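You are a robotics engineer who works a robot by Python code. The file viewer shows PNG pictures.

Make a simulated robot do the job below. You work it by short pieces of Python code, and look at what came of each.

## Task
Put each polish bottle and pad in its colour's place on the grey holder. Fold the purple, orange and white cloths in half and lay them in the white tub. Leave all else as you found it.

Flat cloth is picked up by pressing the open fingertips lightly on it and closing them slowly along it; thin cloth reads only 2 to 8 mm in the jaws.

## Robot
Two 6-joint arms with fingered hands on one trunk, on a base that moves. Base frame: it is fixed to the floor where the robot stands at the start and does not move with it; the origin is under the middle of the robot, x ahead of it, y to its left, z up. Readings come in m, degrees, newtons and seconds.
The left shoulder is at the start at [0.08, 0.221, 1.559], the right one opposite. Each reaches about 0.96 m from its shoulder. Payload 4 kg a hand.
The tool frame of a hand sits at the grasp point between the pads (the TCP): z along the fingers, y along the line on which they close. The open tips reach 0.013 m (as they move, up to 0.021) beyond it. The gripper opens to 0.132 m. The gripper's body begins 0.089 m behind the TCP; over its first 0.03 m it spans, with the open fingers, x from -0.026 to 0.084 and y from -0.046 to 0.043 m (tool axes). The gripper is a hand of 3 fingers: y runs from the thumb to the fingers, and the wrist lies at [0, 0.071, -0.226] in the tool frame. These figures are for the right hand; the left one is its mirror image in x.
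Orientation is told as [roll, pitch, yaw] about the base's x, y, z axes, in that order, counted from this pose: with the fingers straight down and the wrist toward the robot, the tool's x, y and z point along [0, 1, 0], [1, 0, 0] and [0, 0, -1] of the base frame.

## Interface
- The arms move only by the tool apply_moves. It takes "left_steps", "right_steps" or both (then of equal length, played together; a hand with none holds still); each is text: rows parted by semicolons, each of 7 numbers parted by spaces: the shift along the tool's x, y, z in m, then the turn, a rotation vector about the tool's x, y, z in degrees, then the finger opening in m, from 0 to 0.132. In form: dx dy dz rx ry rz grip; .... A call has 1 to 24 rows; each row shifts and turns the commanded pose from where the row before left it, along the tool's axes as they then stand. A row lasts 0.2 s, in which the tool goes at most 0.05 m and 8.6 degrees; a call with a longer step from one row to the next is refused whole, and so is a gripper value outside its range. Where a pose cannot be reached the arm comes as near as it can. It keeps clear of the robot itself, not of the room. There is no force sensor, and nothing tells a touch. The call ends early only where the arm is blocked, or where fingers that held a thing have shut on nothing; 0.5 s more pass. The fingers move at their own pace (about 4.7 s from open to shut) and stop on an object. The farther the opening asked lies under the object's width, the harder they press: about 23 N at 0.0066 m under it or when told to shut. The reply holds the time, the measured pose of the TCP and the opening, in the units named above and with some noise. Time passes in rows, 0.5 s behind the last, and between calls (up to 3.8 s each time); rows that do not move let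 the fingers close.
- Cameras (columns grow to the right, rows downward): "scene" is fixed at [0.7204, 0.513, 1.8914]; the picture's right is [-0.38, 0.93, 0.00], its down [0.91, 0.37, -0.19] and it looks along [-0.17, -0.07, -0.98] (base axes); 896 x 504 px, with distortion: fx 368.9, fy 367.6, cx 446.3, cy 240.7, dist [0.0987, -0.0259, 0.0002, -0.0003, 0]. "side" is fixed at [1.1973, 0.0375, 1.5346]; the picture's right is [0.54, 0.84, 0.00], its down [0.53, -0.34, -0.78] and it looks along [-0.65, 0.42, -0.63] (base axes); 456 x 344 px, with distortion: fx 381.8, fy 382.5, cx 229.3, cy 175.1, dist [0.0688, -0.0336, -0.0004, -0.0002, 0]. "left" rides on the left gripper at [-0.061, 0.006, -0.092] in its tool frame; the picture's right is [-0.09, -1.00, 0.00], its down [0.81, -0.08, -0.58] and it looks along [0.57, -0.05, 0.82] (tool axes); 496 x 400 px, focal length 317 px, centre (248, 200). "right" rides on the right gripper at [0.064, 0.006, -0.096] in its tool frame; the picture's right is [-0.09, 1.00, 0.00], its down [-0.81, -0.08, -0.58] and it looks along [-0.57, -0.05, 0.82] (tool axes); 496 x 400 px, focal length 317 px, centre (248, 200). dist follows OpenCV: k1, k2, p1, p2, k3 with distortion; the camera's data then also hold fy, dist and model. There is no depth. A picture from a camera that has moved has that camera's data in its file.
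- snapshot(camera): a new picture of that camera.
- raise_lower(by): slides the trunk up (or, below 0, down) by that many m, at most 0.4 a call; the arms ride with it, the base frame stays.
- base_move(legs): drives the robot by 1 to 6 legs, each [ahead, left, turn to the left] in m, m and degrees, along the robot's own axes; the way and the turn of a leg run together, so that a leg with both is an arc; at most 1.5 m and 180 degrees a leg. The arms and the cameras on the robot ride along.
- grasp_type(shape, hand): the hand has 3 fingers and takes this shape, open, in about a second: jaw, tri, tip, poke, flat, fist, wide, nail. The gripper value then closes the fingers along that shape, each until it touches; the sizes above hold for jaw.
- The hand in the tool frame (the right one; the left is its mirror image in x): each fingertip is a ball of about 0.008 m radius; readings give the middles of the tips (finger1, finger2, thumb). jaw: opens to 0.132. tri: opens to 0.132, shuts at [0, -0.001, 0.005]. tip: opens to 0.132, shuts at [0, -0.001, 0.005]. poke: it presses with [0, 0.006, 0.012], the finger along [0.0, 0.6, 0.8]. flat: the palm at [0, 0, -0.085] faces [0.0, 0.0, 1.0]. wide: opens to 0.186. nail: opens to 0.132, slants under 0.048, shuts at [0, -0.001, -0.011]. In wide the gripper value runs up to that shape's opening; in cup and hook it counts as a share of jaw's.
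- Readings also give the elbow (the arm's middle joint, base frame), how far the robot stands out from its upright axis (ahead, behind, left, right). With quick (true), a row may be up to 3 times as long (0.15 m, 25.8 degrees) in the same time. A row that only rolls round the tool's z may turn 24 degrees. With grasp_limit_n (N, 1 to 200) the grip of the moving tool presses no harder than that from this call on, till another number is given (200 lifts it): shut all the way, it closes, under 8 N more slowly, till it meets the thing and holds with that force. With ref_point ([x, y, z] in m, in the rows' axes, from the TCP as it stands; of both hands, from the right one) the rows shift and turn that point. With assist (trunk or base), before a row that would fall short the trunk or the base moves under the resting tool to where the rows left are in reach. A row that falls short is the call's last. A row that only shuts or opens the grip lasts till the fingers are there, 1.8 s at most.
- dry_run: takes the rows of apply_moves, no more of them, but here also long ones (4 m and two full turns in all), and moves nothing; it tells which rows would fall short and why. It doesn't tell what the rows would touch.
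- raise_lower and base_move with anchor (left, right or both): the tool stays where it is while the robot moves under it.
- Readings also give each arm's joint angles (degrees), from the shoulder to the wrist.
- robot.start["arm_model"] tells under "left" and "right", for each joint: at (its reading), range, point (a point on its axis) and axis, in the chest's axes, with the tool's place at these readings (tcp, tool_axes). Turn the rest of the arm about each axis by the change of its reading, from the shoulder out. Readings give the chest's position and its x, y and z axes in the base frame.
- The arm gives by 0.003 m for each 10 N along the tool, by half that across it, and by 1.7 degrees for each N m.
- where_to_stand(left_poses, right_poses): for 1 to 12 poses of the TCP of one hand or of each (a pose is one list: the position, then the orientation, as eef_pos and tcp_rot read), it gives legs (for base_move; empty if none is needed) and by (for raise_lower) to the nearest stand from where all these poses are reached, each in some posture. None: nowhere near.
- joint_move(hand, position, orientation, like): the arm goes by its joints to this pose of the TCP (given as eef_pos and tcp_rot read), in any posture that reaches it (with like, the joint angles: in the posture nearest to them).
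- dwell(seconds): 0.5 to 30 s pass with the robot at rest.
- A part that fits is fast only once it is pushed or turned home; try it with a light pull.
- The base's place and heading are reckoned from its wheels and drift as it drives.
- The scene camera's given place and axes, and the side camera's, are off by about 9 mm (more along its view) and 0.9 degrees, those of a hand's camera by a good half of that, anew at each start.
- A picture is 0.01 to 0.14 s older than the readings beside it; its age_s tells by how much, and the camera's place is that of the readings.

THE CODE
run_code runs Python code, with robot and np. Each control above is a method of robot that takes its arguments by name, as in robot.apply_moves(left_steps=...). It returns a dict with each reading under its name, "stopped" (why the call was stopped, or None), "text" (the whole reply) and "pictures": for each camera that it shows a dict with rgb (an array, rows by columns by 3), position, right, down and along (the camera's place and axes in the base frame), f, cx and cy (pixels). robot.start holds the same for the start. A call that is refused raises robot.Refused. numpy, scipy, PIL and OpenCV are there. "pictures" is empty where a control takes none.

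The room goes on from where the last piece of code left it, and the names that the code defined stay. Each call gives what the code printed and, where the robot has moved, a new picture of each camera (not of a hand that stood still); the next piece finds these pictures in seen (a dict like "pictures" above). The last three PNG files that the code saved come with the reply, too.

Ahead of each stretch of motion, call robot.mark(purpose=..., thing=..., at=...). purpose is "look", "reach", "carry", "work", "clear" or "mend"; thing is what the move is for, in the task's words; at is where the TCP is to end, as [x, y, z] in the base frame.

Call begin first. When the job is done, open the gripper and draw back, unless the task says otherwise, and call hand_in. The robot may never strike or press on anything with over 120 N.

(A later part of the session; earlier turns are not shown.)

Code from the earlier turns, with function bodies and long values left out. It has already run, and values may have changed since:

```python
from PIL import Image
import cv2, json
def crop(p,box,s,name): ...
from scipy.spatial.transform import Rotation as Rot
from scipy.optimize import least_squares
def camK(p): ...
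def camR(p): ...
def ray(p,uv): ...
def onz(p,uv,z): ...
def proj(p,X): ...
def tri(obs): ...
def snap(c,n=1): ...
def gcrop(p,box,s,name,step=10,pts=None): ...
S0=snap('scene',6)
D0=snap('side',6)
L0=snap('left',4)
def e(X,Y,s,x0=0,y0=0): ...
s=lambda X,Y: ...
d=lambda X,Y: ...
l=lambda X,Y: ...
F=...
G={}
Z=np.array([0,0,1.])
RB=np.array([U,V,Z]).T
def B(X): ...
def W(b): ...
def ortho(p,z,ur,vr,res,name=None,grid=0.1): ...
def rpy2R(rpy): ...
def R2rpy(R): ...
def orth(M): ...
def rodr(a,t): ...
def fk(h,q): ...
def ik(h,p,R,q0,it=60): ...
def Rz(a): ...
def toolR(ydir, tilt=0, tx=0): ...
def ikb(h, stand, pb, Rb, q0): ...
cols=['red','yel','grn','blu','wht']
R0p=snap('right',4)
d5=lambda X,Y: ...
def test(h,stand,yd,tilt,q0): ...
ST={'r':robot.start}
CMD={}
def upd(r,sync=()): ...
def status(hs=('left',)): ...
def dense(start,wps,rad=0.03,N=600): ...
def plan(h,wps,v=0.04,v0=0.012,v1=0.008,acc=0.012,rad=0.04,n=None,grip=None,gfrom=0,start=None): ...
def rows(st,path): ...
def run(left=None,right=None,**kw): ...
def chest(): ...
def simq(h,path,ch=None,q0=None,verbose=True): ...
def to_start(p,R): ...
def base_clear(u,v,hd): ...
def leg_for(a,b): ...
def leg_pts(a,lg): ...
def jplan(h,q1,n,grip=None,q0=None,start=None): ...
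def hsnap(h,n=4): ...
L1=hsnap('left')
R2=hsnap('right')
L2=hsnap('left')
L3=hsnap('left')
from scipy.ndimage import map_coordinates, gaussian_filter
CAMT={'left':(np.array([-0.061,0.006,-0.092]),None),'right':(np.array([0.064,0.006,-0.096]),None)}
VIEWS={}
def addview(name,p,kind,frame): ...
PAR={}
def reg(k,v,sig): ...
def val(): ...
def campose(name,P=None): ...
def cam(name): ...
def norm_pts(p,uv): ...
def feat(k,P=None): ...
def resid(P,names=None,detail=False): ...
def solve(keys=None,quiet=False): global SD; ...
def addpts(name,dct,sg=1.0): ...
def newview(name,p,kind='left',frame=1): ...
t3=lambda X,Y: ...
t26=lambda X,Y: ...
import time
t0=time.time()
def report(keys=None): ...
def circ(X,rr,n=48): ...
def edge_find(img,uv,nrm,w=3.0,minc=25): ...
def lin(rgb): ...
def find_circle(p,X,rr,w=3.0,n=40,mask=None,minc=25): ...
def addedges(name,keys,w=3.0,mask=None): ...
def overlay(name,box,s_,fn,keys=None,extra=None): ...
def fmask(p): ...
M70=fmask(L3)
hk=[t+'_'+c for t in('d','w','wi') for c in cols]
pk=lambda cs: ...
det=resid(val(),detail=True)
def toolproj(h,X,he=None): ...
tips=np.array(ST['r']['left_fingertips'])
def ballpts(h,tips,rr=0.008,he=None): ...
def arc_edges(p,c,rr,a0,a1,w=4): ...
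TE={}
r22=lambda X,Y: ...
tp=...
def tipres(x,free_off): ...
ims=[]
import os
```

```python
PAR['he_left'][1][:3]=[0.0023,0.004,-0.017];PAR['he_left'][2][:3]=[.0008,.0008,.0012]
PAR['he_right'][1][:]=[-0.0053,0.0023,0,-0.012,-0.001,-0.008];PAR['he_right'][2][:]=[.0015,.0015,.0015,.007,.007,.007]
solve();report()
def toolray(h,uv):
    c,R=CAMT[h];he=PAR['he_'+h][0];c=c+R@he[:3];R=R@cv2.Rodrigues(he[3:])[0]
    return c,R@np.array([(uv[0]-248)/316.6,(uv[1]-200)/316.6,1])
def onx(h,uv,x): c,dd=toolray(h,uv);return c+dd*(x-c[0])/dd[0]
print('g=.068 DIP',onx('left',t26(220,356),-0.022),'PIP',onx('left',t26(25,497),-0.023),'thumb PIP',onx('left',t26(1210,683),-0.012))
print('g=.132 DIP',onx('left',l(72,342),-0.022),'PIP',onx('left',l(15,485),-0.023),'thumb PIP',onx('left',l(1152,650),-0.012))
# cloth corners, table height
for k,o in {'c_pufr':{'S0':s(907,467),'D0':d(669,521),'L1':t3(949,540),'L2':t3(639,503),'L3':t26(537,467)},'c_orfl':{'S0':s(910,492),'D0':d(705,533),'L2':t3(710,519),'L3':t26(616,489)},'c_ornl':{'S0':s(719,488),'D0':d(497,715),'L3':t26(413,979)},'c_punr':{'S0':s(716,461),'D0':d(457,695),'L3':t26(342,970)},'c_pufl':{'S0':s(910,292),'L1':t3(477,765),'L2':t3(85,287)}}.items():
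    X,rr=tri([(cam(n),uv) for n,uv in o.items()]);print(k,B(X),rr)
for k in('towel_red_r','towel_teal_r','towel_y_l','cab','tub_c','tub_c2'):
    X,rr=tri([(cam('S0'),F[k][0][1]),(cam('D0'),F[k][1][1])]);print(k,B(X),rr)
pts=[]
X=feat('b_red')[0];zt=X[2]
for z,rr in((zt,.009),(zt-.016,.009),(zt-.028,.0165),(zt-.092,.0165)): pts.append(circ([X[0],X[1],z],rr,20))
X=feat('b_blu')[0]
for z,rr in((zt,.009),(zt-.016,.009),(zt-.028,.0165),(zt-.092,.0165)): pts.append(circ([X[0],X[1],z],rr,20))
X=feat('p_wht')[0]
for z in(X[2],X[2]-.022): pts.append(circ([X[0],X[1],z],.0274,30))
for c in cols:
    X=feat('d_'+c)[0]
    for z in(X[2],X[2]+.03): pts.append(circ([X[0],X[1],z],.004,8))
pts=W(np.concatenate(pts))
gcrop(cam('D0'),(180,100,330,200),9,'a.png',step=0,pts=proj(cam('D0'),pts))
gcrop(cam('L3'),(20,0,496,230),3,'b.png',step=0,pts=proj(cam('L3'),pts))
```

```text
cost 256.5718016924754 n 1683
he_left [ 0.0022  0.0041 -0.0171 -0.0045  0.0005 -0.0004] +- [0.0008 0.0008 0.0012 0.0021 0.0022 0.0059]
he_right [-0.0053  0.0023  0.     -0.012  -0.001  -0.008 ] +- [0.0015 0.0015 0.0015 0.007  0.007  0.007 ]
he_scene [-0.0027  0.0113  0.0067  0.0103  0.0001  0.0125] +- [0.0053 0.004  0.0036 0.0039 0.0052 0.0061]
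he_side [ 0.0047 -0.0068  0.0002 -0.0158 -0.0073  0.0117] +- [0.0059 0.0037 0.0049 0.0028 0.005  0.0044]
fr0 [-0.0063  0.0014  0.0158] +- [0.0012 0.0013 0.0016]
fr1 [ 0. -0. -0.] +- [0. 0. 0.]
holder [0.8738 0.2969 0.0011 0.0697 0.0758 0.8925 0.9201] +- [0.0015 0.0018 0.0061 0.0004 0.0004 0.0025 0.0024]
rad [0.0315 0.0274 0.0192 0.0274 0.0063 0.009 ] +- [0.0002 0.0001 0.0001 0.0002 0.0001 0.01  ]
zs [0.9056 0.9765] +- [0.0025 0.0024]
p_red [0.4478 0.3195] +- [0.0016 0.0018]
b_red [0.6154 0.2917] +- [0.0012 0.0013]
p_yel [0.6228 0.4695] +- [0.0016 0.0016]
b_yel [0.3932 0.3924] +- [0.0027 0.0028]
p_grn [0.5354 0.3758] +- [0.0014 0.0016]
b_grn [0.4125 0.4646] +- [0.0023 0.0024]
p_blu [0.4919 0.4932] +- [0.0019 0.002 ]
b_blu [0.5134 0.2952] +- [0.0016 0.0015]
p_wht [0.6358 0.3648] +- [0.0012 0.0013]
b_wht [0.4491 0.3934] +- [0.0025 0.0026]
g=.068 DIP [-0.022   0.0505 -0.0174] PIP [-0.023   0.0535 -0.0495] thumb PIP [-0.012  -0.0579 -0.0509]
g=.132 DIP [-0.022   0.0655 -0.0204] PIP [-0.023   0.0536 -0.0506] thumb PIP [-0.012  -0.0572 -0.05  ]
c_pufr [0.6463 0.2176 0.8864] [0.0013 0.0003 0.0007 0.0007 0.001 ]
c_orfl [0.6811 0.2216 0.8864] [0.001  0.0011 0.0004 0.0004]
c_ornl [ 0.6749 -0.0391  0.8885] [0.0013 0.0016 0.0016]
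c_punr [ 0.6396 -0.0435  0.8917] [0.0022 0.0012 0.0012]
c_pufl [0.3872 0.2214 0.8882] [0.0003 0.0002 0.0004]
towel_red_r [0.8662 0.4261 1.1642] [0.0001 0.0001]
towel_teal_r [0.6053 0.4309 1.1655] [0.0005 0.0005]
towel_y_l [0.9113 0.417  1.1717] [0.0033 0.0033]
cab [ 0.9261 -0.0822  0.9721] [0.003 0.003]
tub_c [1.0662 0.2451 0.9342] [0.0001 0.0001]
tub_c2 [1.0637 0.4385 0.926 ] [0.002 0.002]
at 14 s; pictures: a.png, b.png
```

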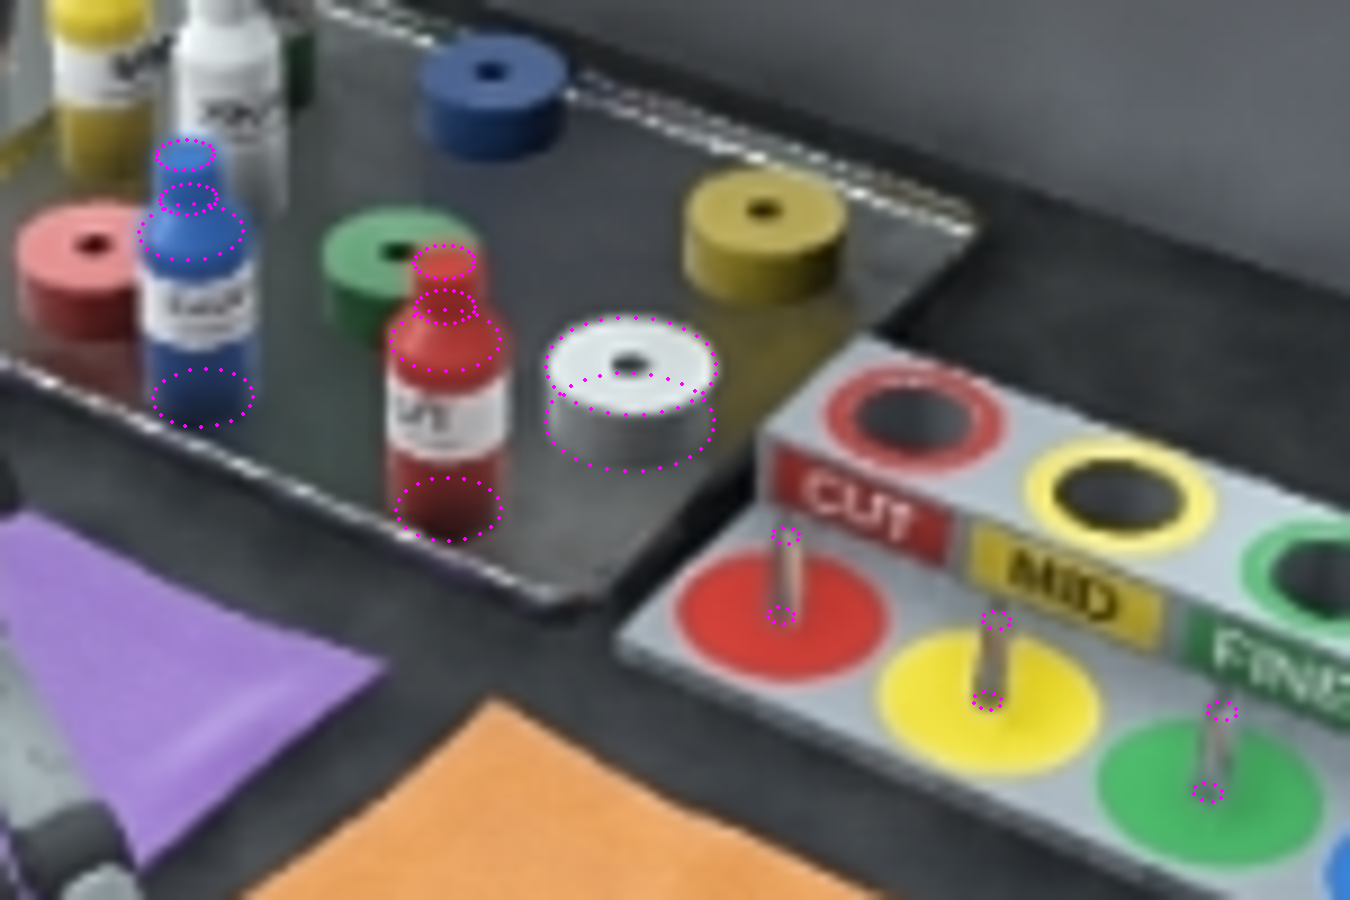

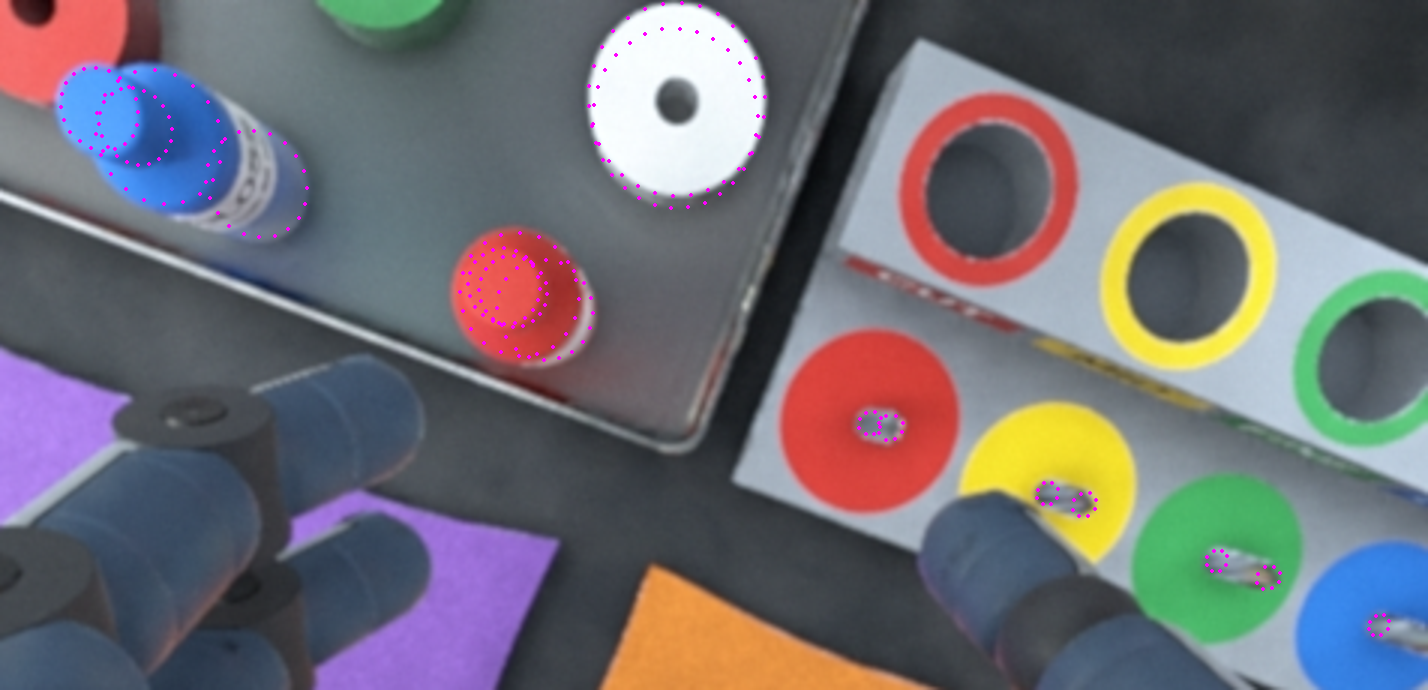

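```python
def hand_spheres(h,g):
    ty=g/2+0.008;sp=[]
    for x,sg in((-.012,1),(.012,1),(0,-1)):
        pip=np.interp(g,[0,0.035,0.068,0.132],[0.045,0.051,0.054,0.054])+(0.004 if sg<0 else 0)
        dip=np.interp(g,[0,0.068,0.132],[0.026,0.0505,0.0655])+(0.002 if sg<0 else 0)
        ch=np.array([[x,sg*ty,.005,.0084],[x,sg*dip,-.016,.010],[x,sg*pip,-.05,.012],[x,sg*0.03,-.09,.012]])
        for i in range(3):
            for t in np.linspace(0,1,4,endpoint=False): sp.append(ch[i]*(1-t)+ch[i+1]*t)
    sx=-1 if h=='left' else 1
    for y in(-.02,0,.02): sp.append([0,y,-.115,.03])
    sp+=[[0,0,-.14,.04],[0,.025,-.17,.042],[0,.05,-.2,.042],[sx*.068,.005,-.108,.022],[sx*.045,.005,-.12,.012]]
    return np.array(sp)
TZ=0.884
LOC={'b_'+c:'tray' for c in cols};LOC.update({'p_'+c:'tray' for c in cols})
def cyls(loc,skip=()):
    o=[]
    for c in cols:
        k='b_'+c
        if k not in skip and loc[k] in('tray','holder'):
            X=feat(k)[0] if loc[k]=='tray' else np.r_[feat('w_'+c)[0][:2],0.984]
            o+=[(k,X[0],X[1],.0178,X[2]-.024),(k,X[0],X[1],.0105,X[2])]
        k='p_'+c
        if k not in skip and loc[k] in('tray','holder'):
            X=feat(k)[0] if loc[k]=='tray' else feat('d_'+c)[0]+[0,0,.021]
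            o.append((k,X[0],X[1],.0275,X[2]))
        if 'peg_'+c not in skip: X=feat('d_'+c)[0];o.append(('peg_'+c,X[0],X[1],.005,X[2]+.034))
    return o
def clear(h,p,R,g,loc,skip=(),arm=None,extra=None):
    sp=hand_spheres(h,g);C=sp[:,:3]@R.T+p;rr=sp[:,3]
    if arm is not None:
        pts,axs=arm
        ex=[np.r_[pts[5]+axs[5]*t,.045] for t in(-.02,0,.02)]+[np.r_[pts[3]*(1-t)+pts[5]*t,.047] for t in np.linspace(.2,.9,6)]+[np.r_[pts[3],.075]]
        ex=np.array(ex);C=np.r_[C,ex[:,:3]];rr=np.r_[rr,ex[:,3]]
    if extra is not None: C=np.r_[C,extra[:,:3]];rr=np.r_[rr,extra[:,3]]
    best=(9,'')
    for k,u,v,r_,zt in cyls(loc,skip):
        dd=np.hypot(np.maximum(np.hypot(C[:,0]-u,C[:,1]-v)-r_,0),np.maximum(C[:,2]-zt,0))-rr
        best=min(best,(dd.min(),k))
    H=PAR['holder'][0]
    for k,lo,hi in(('towel',[0.2,0.412,1.16],[1.5,0.7,1.8]),('step',[H[0]-.178,H[1]+.045,0],[H[0]+.178,H[1]+.107,H[6]]),('tub',[1.058,.24,0],[1.4,.445,.933])):
        if k in skip: continue
        dd=np.linalg.norm(np.maximum(np.maximum(np.array(lo)-C,C-hi),0),axis=1)-rr;best=min(best,(dd.min(),k))
    return best
def scan(p,loc,skip,g,tilt,yds,h='left'):
    o=[]
    for yd in yds:
        R=toolR(yd,tilt);Q,E,PT,AX=simq(h,[(p,R,g)],q0=[40,20,0,90,10,-70,130],verbose=False)
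        cl=clear(h,p,R,g,loc,skip,(PT[0],AX[0]));o.append('%d:%s'%(yd,'X' if E[0]>1e-3 else '%.0f%s(%d)'%(cl[0]*1000,cl[1].replace('_',''),Q[0][6])))
    return ' '.join(o)
loc=dict(LOC)
for c in['red','yel','wht','blu','grn']:
    X=feat('b_'+c)[0];print('pick',c,scan(np.r_[X[:2],0.942],loc,['b_'+c],0.055,-18,range(180,260,10)))
    loc['b_'+c]='holder';X=feat('w_'+c)[0];print('  place',scan(np.r_[X[:2],0.948],loc,['b_'+c],0.047,-18,range(170,250,10)))
for c in['wht','blu','grn','yel','red']:
    X=feat('p_'+c)[0];print('pick',c,scan(np.r_[X[:2],0.902],loc,['p_'+c],0.075,-18,range(170,260,10)))
    loc['p_'+c]='holder';X=feat('d_'+c)[0];print('  place',scan(np.r_[X[:2],0.911],loc,['p_'+c,'peg_'+c],0.063,-18,range(120,250,10)))
```

```text
pick red 180:29bblu(96) 190:29bblu(106) 200:31bblu(117) 210:33pwht(128) 220:30pwht(141) 230:28pwht(153) 240:26pwht(166) 250:X
  place 170:11step(95) 180:11step(105) 190:11step(115) 200:11step(127) 210:11step(139) 220:11step(151) 230:11step(164) 240:X
pick yel 180:-10bwht(73) 190:-11bwht(81) 200:-11bwht(90) 210:-5bwht(99) 220:3bwht(109) 230:11bwht(120) 240:7bgrn(132) 250:2bgrn(145)
  place 170:-2bred(100) 180:0bred(110) 190:1bred(121) 200:3bred(133) 210:6bred(146) 220:11step(159) 230:11step(172) 240:X
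pick wht 180:32bgrn(78) 190:35pgrn(86) 200:34pred(95) 210:30pred(105) 220:26pred(116) 230:23pred(127) 240:22pred(139) 250:21pred(152)
  place 170:9tub(106) 180:9tub(119) 190:9tub(134) 200:10tub(150) 210:11step(167) 220:X 230:X 240:X
pick blu 180:25pred(85) 190:28pred(94) 200:28pred(103) 210:30pred(113) 220:32pred(125) 230:32pgrn(137) 240:30pgrn(150) 250:29pgrn(162)
  place 170:2bwht(106) 180:-2bwht(118) 190:-6bwht(131) 200:-5bwht(145) 210:2bwht(159) 220:X 230:X 240:X
pick grn 180:-30towel(72) 190:-18towel(81) 200:-9towel(90) 210:-4towel(100) 220:-3towel(111) 230:-4towel(122) 240:-7towel(135) 250:-10towel(148)
  place 170:-2byel(103) 180:-2bblu(114) 190:-6bblu(126) 200:-5bblu(139) 210:2bblu(153) 220:10bblu(166) 230:X 240:X
pick wht 170:-3step(83) 180:-4step(92) 190:-4step(102) 200:-3step(113) 210:-1step(125) 220:3step(139) 230:9step(153) 240:16step(166) 250:X
  place 120:-7step(57) 130:-4step(68) 140:-1tub(79) 150:-7tub(89) 160:-10tub(101) 170:-10tub(113) 180:-10tub(127) 190:-10tub(142) 200:-10tub(157) 210:X 220:X 230:X 240:X
pick blu 170:-15towel(63) 180:-15towel(72) 190:-14towel(82) 200:-12towel(92) 210:-9towel(103) 220:-6towel(115) 230:-3towel(128) 240:-1towel(143) 250:-2towel(158)
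  place 120:-7step(61) 130:-4step(70) 140:-0step(79) 150:3pwht(89) 160:-3pwht(100) 170:-7pwht(111) 180:-9pwht(124) 190:-7pwht(137) 200:-5pwht(151) 210:0pwht(166) 220:X 230:X 240:X
pick grn 170:23pred(73) 180:17pred(82) 190:14pred(91) 200:14pred(101) 210:17pred(112) 220:18pred(124) 230:19pred(137) 240:22pred(151) 250:27pred(165)
  place 120:-7step(60) 130:-4step(69) 140:0step(78) 150:3pblu(87) 160:-3pblu(97) 170:-7pblu(107) 180:-9pblu(119) 190:-7pblu(132) 200:-5pblu(145) 210:0pblu(159) 220:X 230:X 240:X
pick yel 170:-15towel(75) 180:-11towel(85) 190:-4towel(95) 200:4towel(106) 210:11towel(118) 220:15towel(132) 230:13towel(146) 240:8towel(161) 250:X
  place 120:-7step(57) 130:-4step(66) 140:0step(74) 150:3pgrn(83) 160:-3pgrn(92) 170:-7pgrn(102) 180:-9pgrn(113) 190:-7pgrn(125) 200:-5pgrn(138) 210:0pgrn(152) 220:7pgrn(165) 230:X 240:X
pick red 170:105towel(66) 180:119towel(74) 190:126towel(82) 200:127towel(91) 210:128towel(101) 220:130towel(112) 230:132towel(124) 240:128towel(138) 250:123towel(152)
  place 120:-7step(53) 130:-4step(61) 140:0step(70) 150:3pyel(78) 160:-3pyel(87) 170:-7pyel(96) 180:-9pyel(106) 190:-7pyel(118) 200:-5pyel(130) 210:0pyel(143) 220:7pyel(157) 230:1step(170) 240:X
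at 14 s; pictures: none, as the robot has not moved
```

```python
print('step corner',B(onz(cam('L3'),t26(781,215),PAR['holder'][0][6])),B(onz(cam('L2'),t3(840,282),PAR['holder'][0][6])))
X,rr=tri([(cam('S0'),s(1103,232)),(cam('D0'),d(566,70))]);print('teal left',B(X),rr)
def check(h,path,loc=None,skip=(),held=None,q0=None):
    Q,E,PT,AX=simq(h,path,q0=q0);loc=loc or LOC;best=(9,)
    for i,(p,R,g) in enumerate(path):
        ex=None if held is None else np.c_[held[:,:3]@R.T+p,held[:,3]]
        best=min(best,clear(h,p,R,g,loc,skip,(PT[i],AX[i]),ex)+(i,))
    print('  clearance %.1f mm to %s at row %d'%(best[0]*1000,best[1],best[2]));return best[0],E.max()
X=feat('b_red')[0];Rg=toolR(210,-18);pg=np.r_[X[:2],0.940]+Rg@[0,0,-0.005]*[1,1,0]
path=plan('left',[(pg+[0,0,0.058],Rg)],grip=0.058);check('left',path)
robot.mark(purpose='reach',thing='red polish bottle',at=W(pg).tolist())
r=run(left=path)
L4=hsnap('left');newview('L4',L4)
overlay('L4',(0,0,496,400),2.6,'a.png',keys=hk+pk(cols)+['b_'+c for c in cols])
```

```text
step corner [0.6985 0.3412 0.9201] [0.6951 0.3396 0.9201]
teal left [0.4399 0.399  1.1818] [0.0271 0.0271]
left rows 7 max err 0.0000 qmin [ 42.   0. 120.  17. -95. 130.] qmax [ 49.   6. 131.  19. -80. 132.] max dq 3.9 end [ 49.   0. 120.  17. -80. 132.]
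  clearance 22.7 mm to b_red at row 6
left tcp [0.616  0.2905 0.9975] err mm [-0.1  0.1 -0.5] rot err [ 0.09  0.05 -0.05] grip 0.0573 q [49.1, -0.3, 0.0, 120.5, 17.1, -80.0, 131.4]
t 15.7 stopped None chest [ 0.5252 -0.3776  1.449 ]
at 16 s; pictures: scene, left, side, a.png
```

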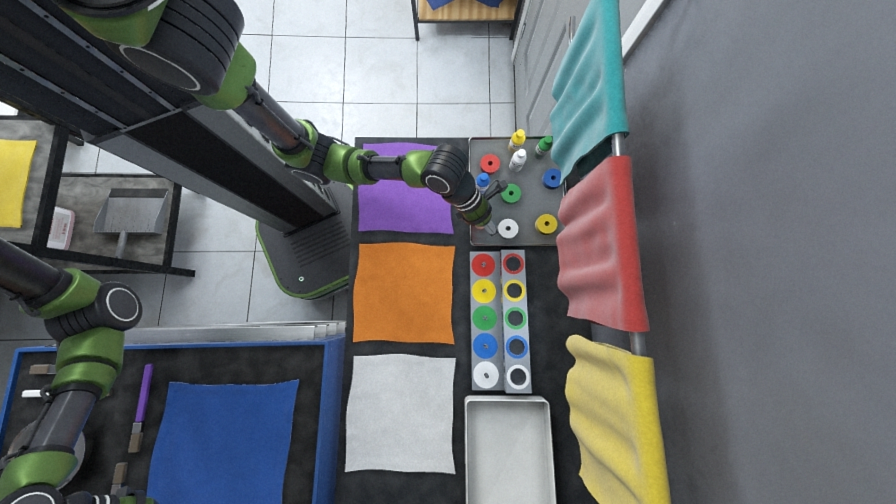

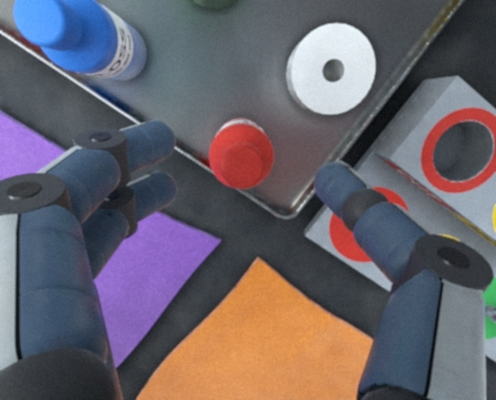

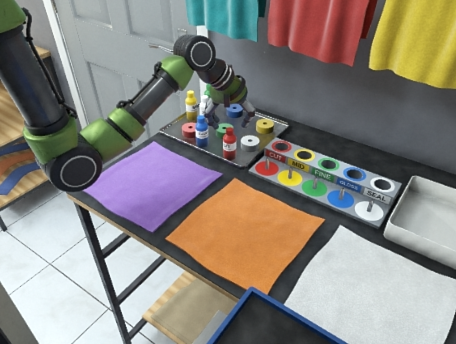

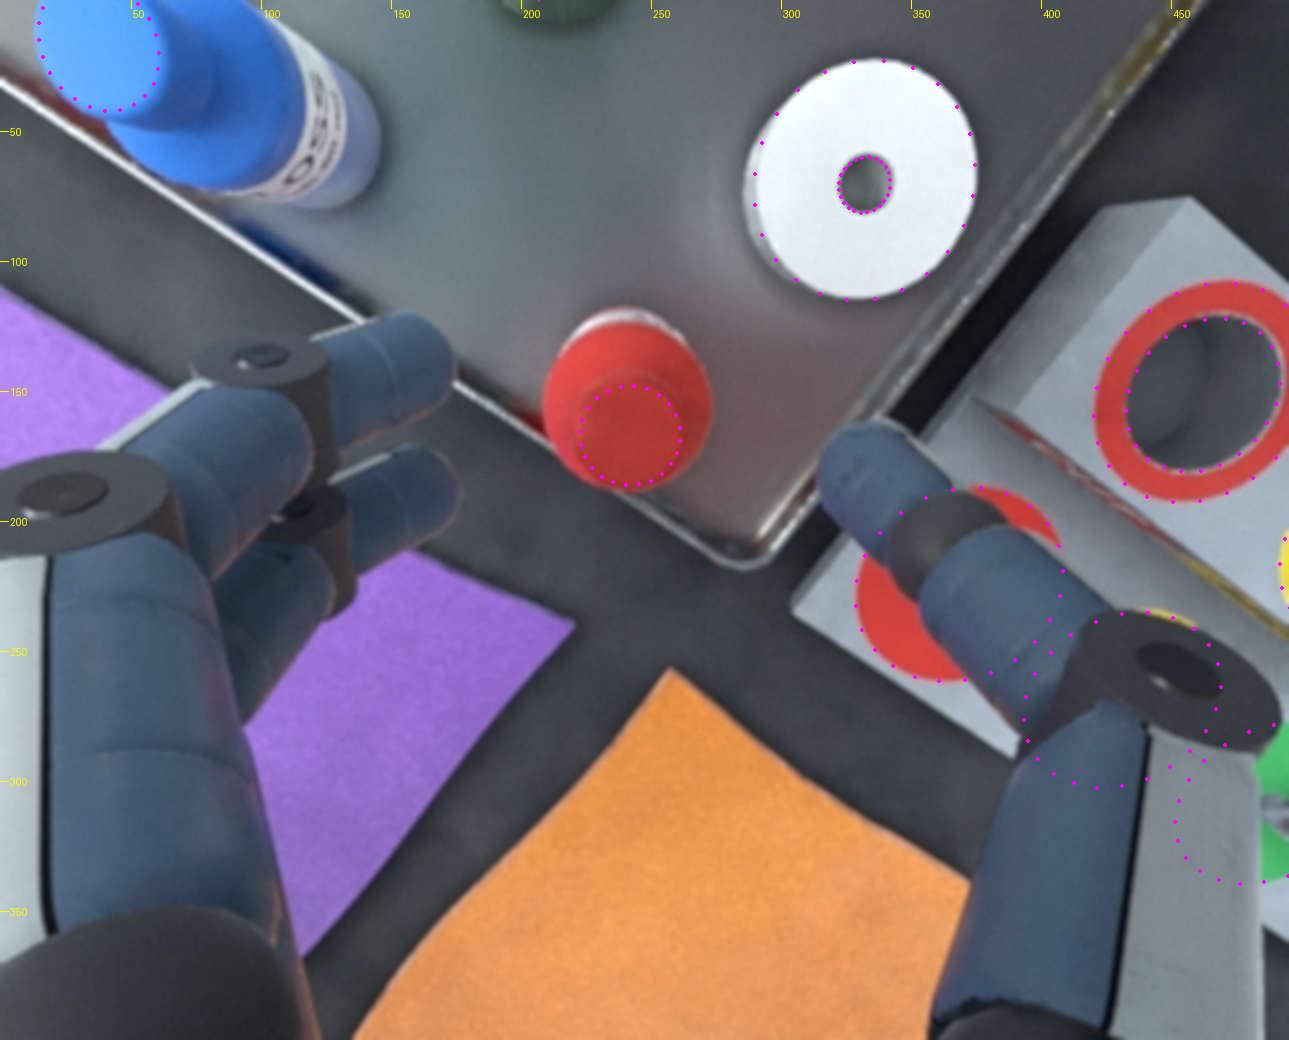

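```python
def fmask2(g,p=None):
    # finger mask from the hand model
    m=np.zeros((400,496),np.uint8);sp=hand_spheres('left',g)[:36];uv,Xc=toolproj('left',sp[:,:3])
    for q,x,rr in zip(uv,Xc,sp[:,3]):
        if x[2]>0.02: cv2.circle(m,(int(q[0]),int(q[1])),int(316*rr/x[2]*1.15+5),1,-1)
    return m>0
addedges('L4',['w_red','wi_red','d_red','p_wht','h_wht'],mask=fmask2(0.057))
addpts('L4',{'b_red':t26(631,434),'b_blu':t26(100,47)},1.0)
solve();report(['he_left','holder','rad','zs','b_red','b_blu','p_wht'])
p=cam('L4');X=feat('w_red')[0]
pts=[circ([X[0],X[1],z],.0192,60) for z in(0.8925,0.887)]
gcrop(p,(410,100,496,200),9,'a.png',step=0,pts=proj(p,W(np.concatenate(pts))))
pts=[]
for c in('red','blu'):
    X=feat('b_'+c)[0];zt=X[2]
    for z,rr in((zt,.0095),(zt-.028,.0173),(0.885,.0173)): pts.append(circ([X[0],X[1],z],rr,40))
gcrop(p,(0,0,290,200),5,'b.png',step=0,pts=proj(p,W(np.concatenate(pts))))
```

```text
cost 274.594358664665 n 1779
he_left [ 0.0022  0.0041 -0.017  -0.0037  0.0009 -0.0006] +- [0.0008 0.0008 0.0012 0.0019 0.002  0.0053]
holder [0.8738 0.2973 0.0016 0.0697 0.0758 0.8924 0.92  ] +- [0.0012 0.0017 0.0056 0.0002 0.0002 0.0016 0.0016]
rad [0.0315 0.0274 0.0192 0.0273 0.0064 0.009 ] +- [0.0001 0.0001 0.0001 0.0001 0.0001 0.01  ]
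zs [0.9059 0.9765] +- [0.0016 0.0018]
b_red [0.6153 0.2921] +- [0.001 0.001]
b_blu [0.5135 0.2953] +- [0.0012 0.0012]
p_wht [0.6358 0.365 ] +- [0.001  0.0011]
at 16 s; pictures: a.png, b.png
```

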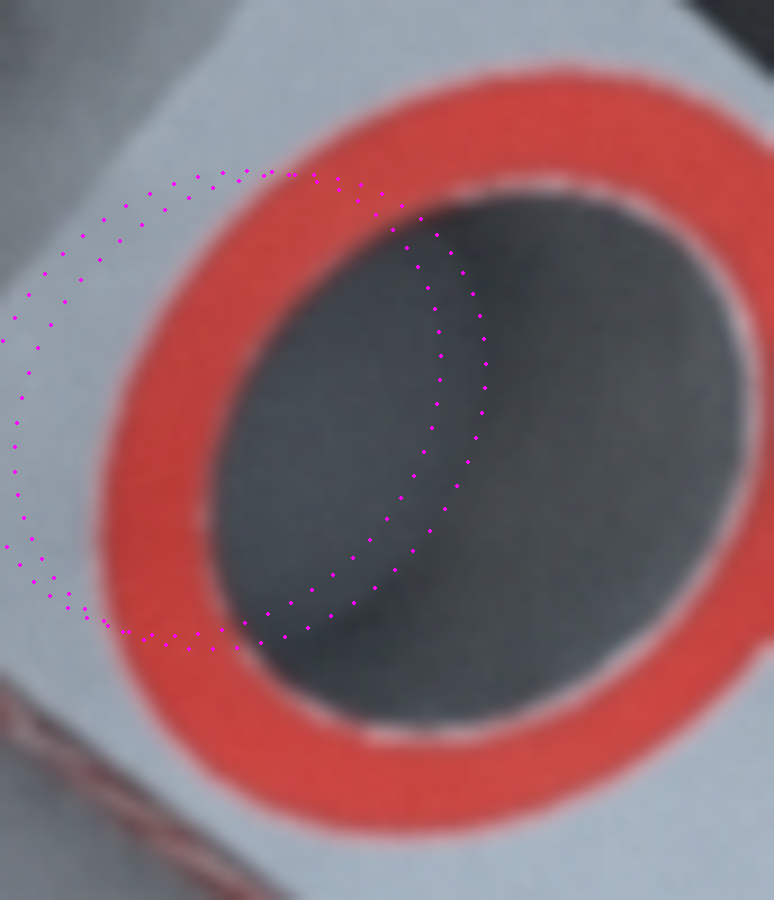

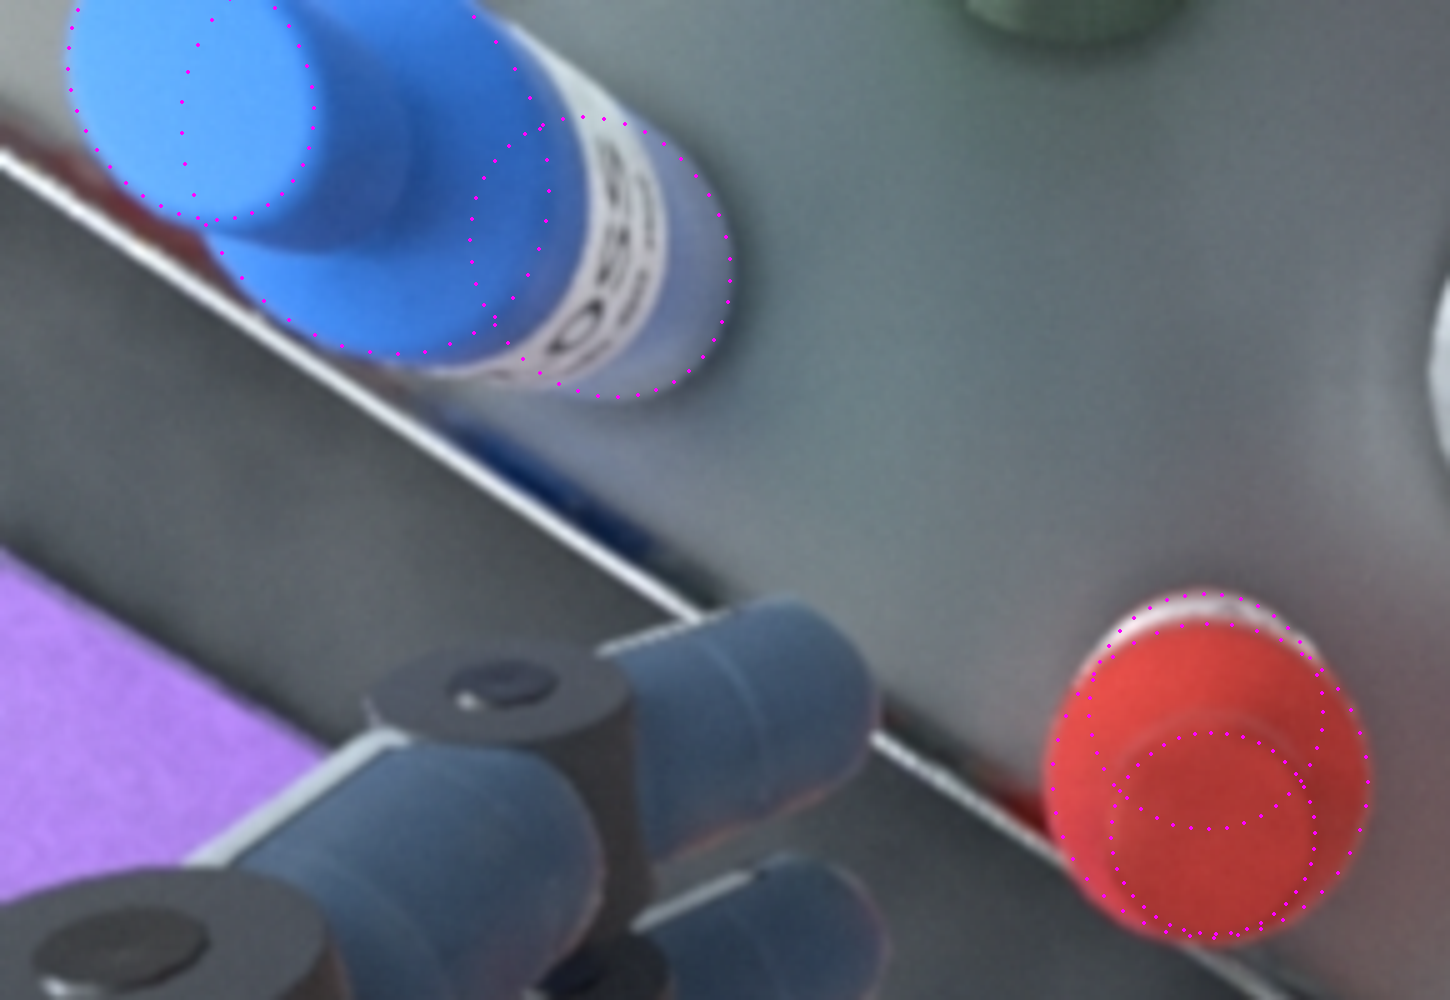

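```python
def hold(h,g,n=1,start=None): st=start or CMD[h];return [(st[0],st[1],g)]*n
X=feat('b_red')[0];pg=np.r_[X[:2],0.940]+Rg@[0,0,-0.005]*[1,1,0]
path=plan('left',[(pg,Rg)],v=0.025,v1=0.005,grip=0.05);check('left',path,skip=['b_red'])
path+=hold('left',0.05,1,path[-1])+hold('left',0.02,1,path[-1])
r=run(left=path,grasp_limit_n=12)
print(r['left_fingertips'])
L5=hsnap('left');newview('L5',L5);D5=snap('side',4)
def bottle_pts(X,ax=np.array([0,0,1.]),n=40):
    a=np.cross(ax,[0,1,0]);a/=np.linalg.norm(a);b=np.cross(ax,a);t=np.arange(n)*2*np.pi/n
    return np.concatenate([X-ax*dz+rr*(np.outer(np.cos(t),a)+np.outer(np.sin(t),b)) for dz,rr in((0,.0098),(.028,.0176),(.0915,.0176))])
p=cam('L5');gcrop(p,(150,90,350,270),5,'a.png',step=0,pts=proj(p,W(bottle_pts(X))))
p=cam('D0');gcrop(D5,(190,90,280,170),10,'b.png',step=0,pts=proj(p,W(bottle_pts(X,n=16))))
```

```text
left rows 5 max err 0.0000 qmin [ 49.  -3. 113.  17. -78. 129.] qmax [ 49.  -0. 119.  17. -70. 131.] max dq 2.8 end [ 49.  -3. 113.  17. -70. 129.]
  clearance 33.2 mm to p_wht at row 4
left tcp [0.6158 0.2901 0.9397] err mm [-0.3 -0.6 -0.3] rot err [ 0.09  0.05 -0.05] grip 0.0301 q [49.1, -3.3, 0.0, 113.5, 17.9, -70.5, 128.3]
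t 18.4 stopped None chest [ 0.5252 -0.3777  1.449 ]
[[-0.0117, 0.0222, 0.0055], [0.0128, 0.0222, 0.0049], [-0.0003, -0.0225, 0.0033]]
at 18 s; pictures: scene, left, side, a.png, b.png
```

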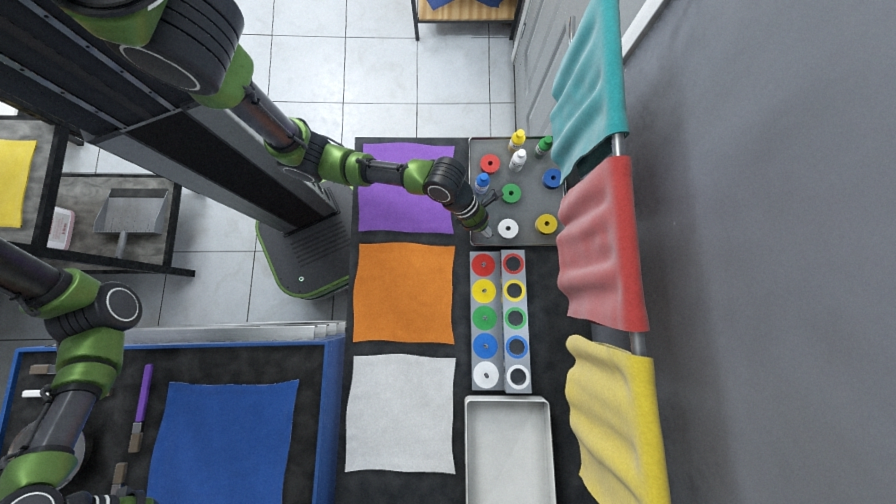

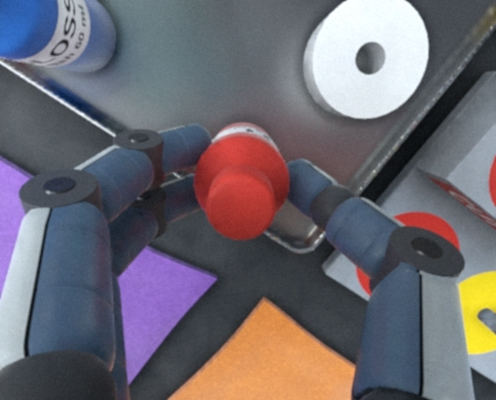

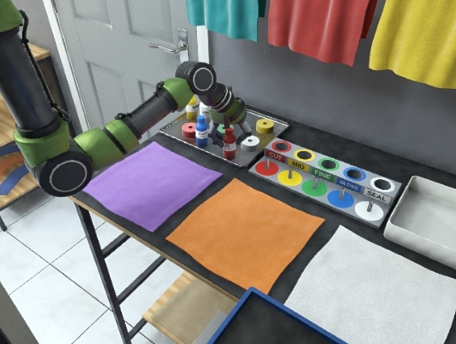

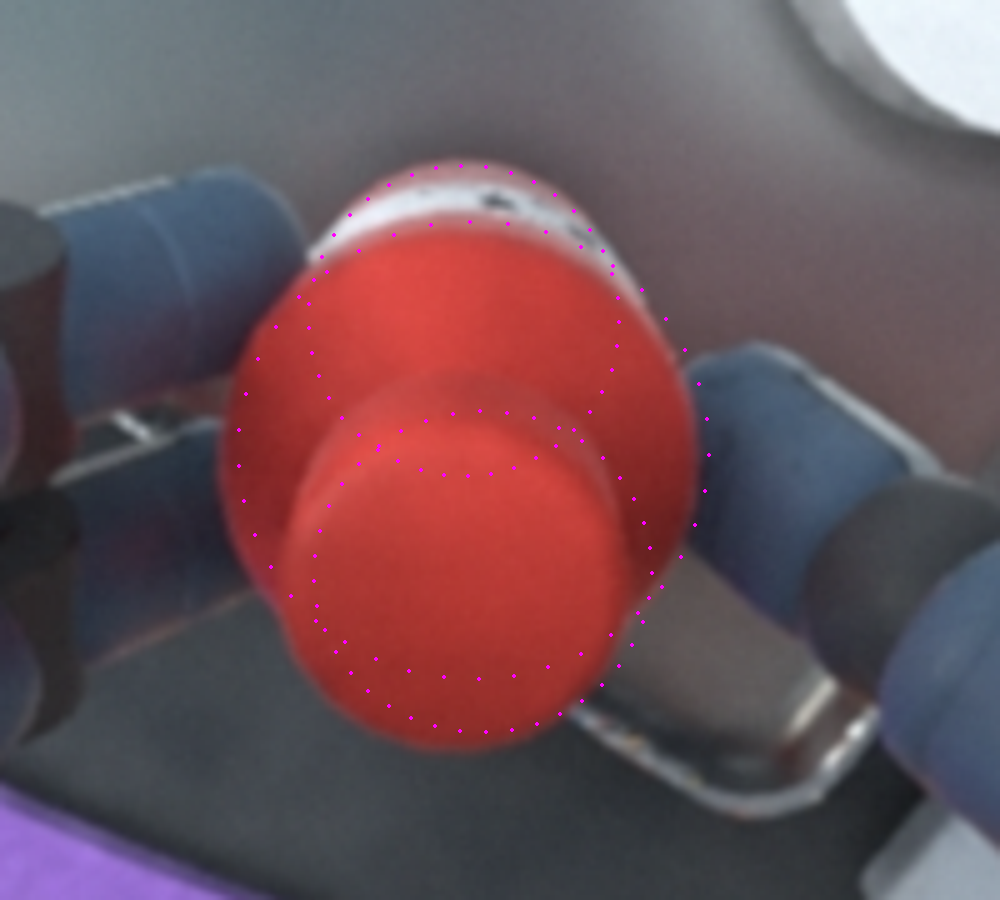

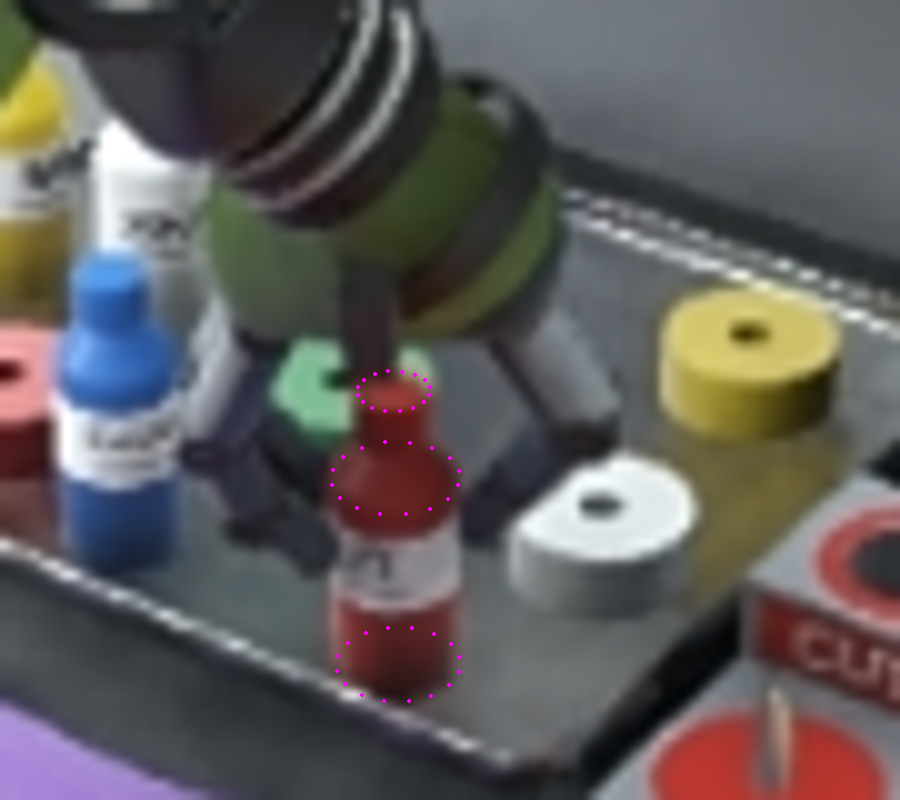

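```python
BP=np.array([0.010,0.0175,0.027,0.012,0.0915])   # cap r, body r, shoulder depth, shoulder height, length
def profile(bp):
    a=np.linspace(0,1.0,6)
    return np.r_[0,0.008,bp[2]-bp[3]*np.sin(a),np.linspace(bp[2],bp[4],12)[1:]],np.r_[bp[0],bp[0],bp[1]*np.cos(a),np.full(11,bp[1])]
def sil_sd(c,dirs,X,ax,bp):
    dz,rr=profile(bp);C=X-np.outer(dz,ax);t=((C-c)@ax)[None,:]/(dirs@ax)[:,None]
    q=c+dirs[:,None,:]*t[...,None];return ((np.linalg.norm(q-C,axis=2)-rr)*316.6/t).min(1)
def sil_edges(name,X,ax,w=4,bp=None):
    bp=BP if bp is None else bp;p=cam(name);c,R=campose(name)
    dz,rr=profile(bp);m=np.zeros((1600,1984),np.uint8)
    a=np.cross(ax,[0,1,0]);a/=np.linalg.norm(a);b=np.cross(ax,a);t=np.arange(48)*2*np.pi/48;ring=np.outer(np.cos(t),a)+np.outer(np.sin(t),b)
    cs=[proj(p,W(X-ax*z+r_*ring)) for z,r_ in zip(dz,rr)]
    for grp in(cs[:2],cs[2:]): cv2.fillConvexPoly(m,cv2.convexHull((np.concatenate(grp)*4).round().astype(np.int32)),1)
    ct=max(cv2.findContours(m,cv2.RETR_EXTERNAL,cv2.CHAIN_APPROX_NONE)[0],key=len)[:,0]/4.
    tg=np.roll(ct,-10,0)-np.roll(ct,10,0);nr=np.c_[tg[:,1],-tg[:,0]];nr/=np.linalg.norm(nr,axis=1)[:,None]
    q,_=edge_find(lin(p['rgb']),ct[::10],nr[::10],w,14);return q,ct
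def axis(a): v=np.array([a[0],a[1],1.]);return v/np.linalg.norm(v)
obs=[]
for n,c in(('L4','red'),('L4','blu'),('L3','red'),('L3','blu'),('L2','blu'),('L2','red'),('L1','blu')):
    q,_=sil_edges(n,feat('b_'+c)[0],Z,w=2.5);cc,R=campose(n);obs.append((c,cc,norm_pts(VIEWS[n]['p'],q)@R.T))
def f(x):
    o=[sil_sd(cc,dd,np.r_[x[5:7] if c=='red' else x[7:9],x[9]],Z,x[:5])/0.3 for c,cc,dd in obs]
    return np.r_[np.concatenate(o),(x[2:5]-BP[2:5])/0.002]
so=least_squares(f,np.r_[BP,feat('b_red')[0][:2],feat('b_blu')[0]],loss='cauchy',x_scale=0.001);print(so.x,np.median(np.abs(so.fun)))
BP=so.x[:5].copy();BTOP=so.x[9]
def fit_bottle(name,X0,ax0=Z,upright=False,fn=None,box=(150,90,350,270),w0=7,zs=0.001):
    c,R=campose(name);x=np.r_[X0,ax0[:2]/ax0[2]];x0=x.copy()
    for w in(w0,4,2.5):
        q,ct=sil_edges(name,x[:3],axis(x[3:]),w);dd=norm_pts(VIEWS[name]['p'],q)@R.T
        so=least_squares(lambda y:np.r_[sil_sd(c,dd,y[:3],axis(y[3:]),BP)/(0.4 if w<5 else 1.5),(y[2]-x0[2])/zs*3,(y[3:]-x0[3:])/(1e-5 if upright else 0.05)],x,loss='cauchy',x_scale=[.001]*3+[.01]*2);x=so.x
    X,ax=x[:3],axis(x[3:])
    print('bottle top',X,'foot',X-ax*BP[4],'lean deg',np.degrees(x[3:]).round(2),'n',len(q),'med px %.2f'%(np.median(np.abs(so.fun))*.4))
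    if fn: gcrop(VIEWS[name]['p'],box,5,fn,step=0,pts=sil_edges(name,X,ax)[1][::12])
    return X,ax
Xb,axb=fit_bottle('L5',np.r_[feat('b_red')[0][:2],BTOP],fn='a.png')
```

```text
[0.0106 0.018  0.0257 0.0039 0.0892 0.615  0.2915 0.5127 0.2952 0.974 ] 0.8357514608091736
bottle top [0.6147 0.2899 0.9741] foot [0.6153 0.2921 0.885 ] lean deg [-0.36 -1.41] n 117 med px 0.22
at 18 s; pictures: a.png
```

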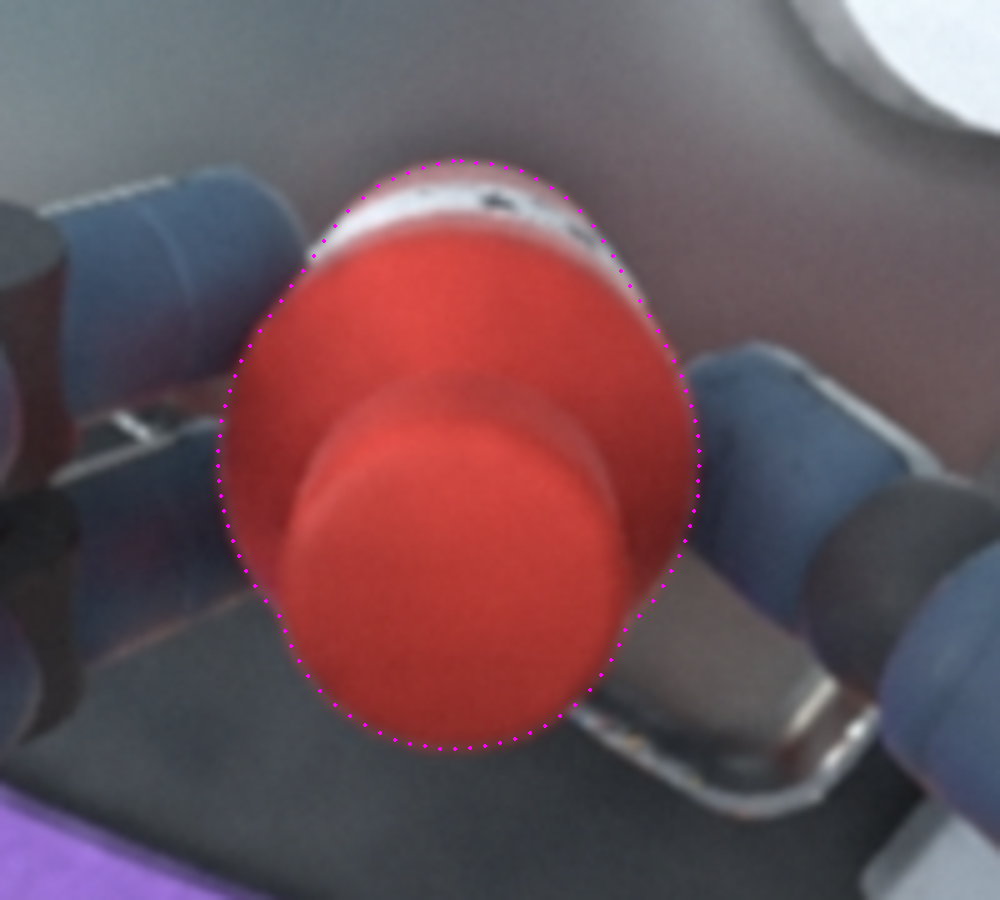

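```python
HELD={}
def set_held(foot,ax,h='left'):
    p,R=CMD[h][:2];HELD['foot']=R.T@(foot-p);HELD['ax']=R.T@ax
def pose_for(foot,R):
    a=R@HELD['ax'];v=np.cross(a,Z);R=Rot.from_rotvec(v).as_matrix()@R
    return np.array(foot)-R@HELD['foot'],R
def held_sph(kind):
    if kind=='b': return np.array([np.r_[HELD['foot']+HELD['ax']*z+CMD['left'][1].T@[.012*np.cos(a),.012*np.sin(a),0],.006] for z in(.006,.03,.06) for a in np.arange(0,6.28,.785)])
    return np.array([np.r_[HELD['foot']+HELD['ax']*z+CMD['left'][1].T@[.0225*np.cos(a),.0225*np.sin(a),0],.005] for z in(.005,.016) for a in np.arange(0,6.28,.39)])
set_held(Xb-axb*BP[4],axb)
Wl=feat('w_red')[0]
ph,Rh=pose_for(Wl+[0,0,0.010],toolR(210,-18))
p0=CMD['left'][0]
path=plan('left',[(p0+[0,0,0.062],Rg),(ph+[0,0,0.018],Rh),(ph,Rh)],v=0.035,v0=0.008,v1=0.005,rad=0.035)
check('left',path,skip=['b_red'],held=held_sph('b'))
robot.mark(purpose='carry',thing='red polish bottle',at=W(ph-[0,0,0.037]).tolist())
r=run(left=path)
def look(name,n=4):
    p=hsnap('left',n);newview(name,p);return p
def held_now(h='left'): p,R=CMD[h][:2];return p+R@HELD['foot'],R@HELD['ax']
look('L6');ft,ax=held_now()
Xb,axb=fit_bottle('L6',ft+ax*BP[4],ax,fn='a.png',box=(140,70,350,270))
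overlay('L6',(0,0,496,400),2.4,'b.png',keys=hk+pk(cols))
```

```text
left rows 10 max err 0.0000 qmin [ 37.  -2.  95.  10. -80. 129.] qmax [ 49.  18. 118.  17. -72. 141.] max dq 5.3 end [ 37.  18.  95.  10. -72. 141.]
  clearance 9.7 mm to step at row 9
left tcp [0.7351 0.3726 0.9849] err mm [-0.2 -0.2 -0.2] rot err [ 0.01 -0.13 -0.04] grip 0.0301 q [37.8, 17.0, 0.0, 96.5, 10.0, -72.6, 140.5]
t 20.9 stopped None chest [ 0.5257 -0.3769  1.449 ]
bottle top [0.7341 0.3741 1.0191] foot [0.7346 0.373  0.9299] lean deg [-0.34  0.75] n 112 med px 0.17
at 21 s; pictures: scene, left, side, a.png, b.png
```

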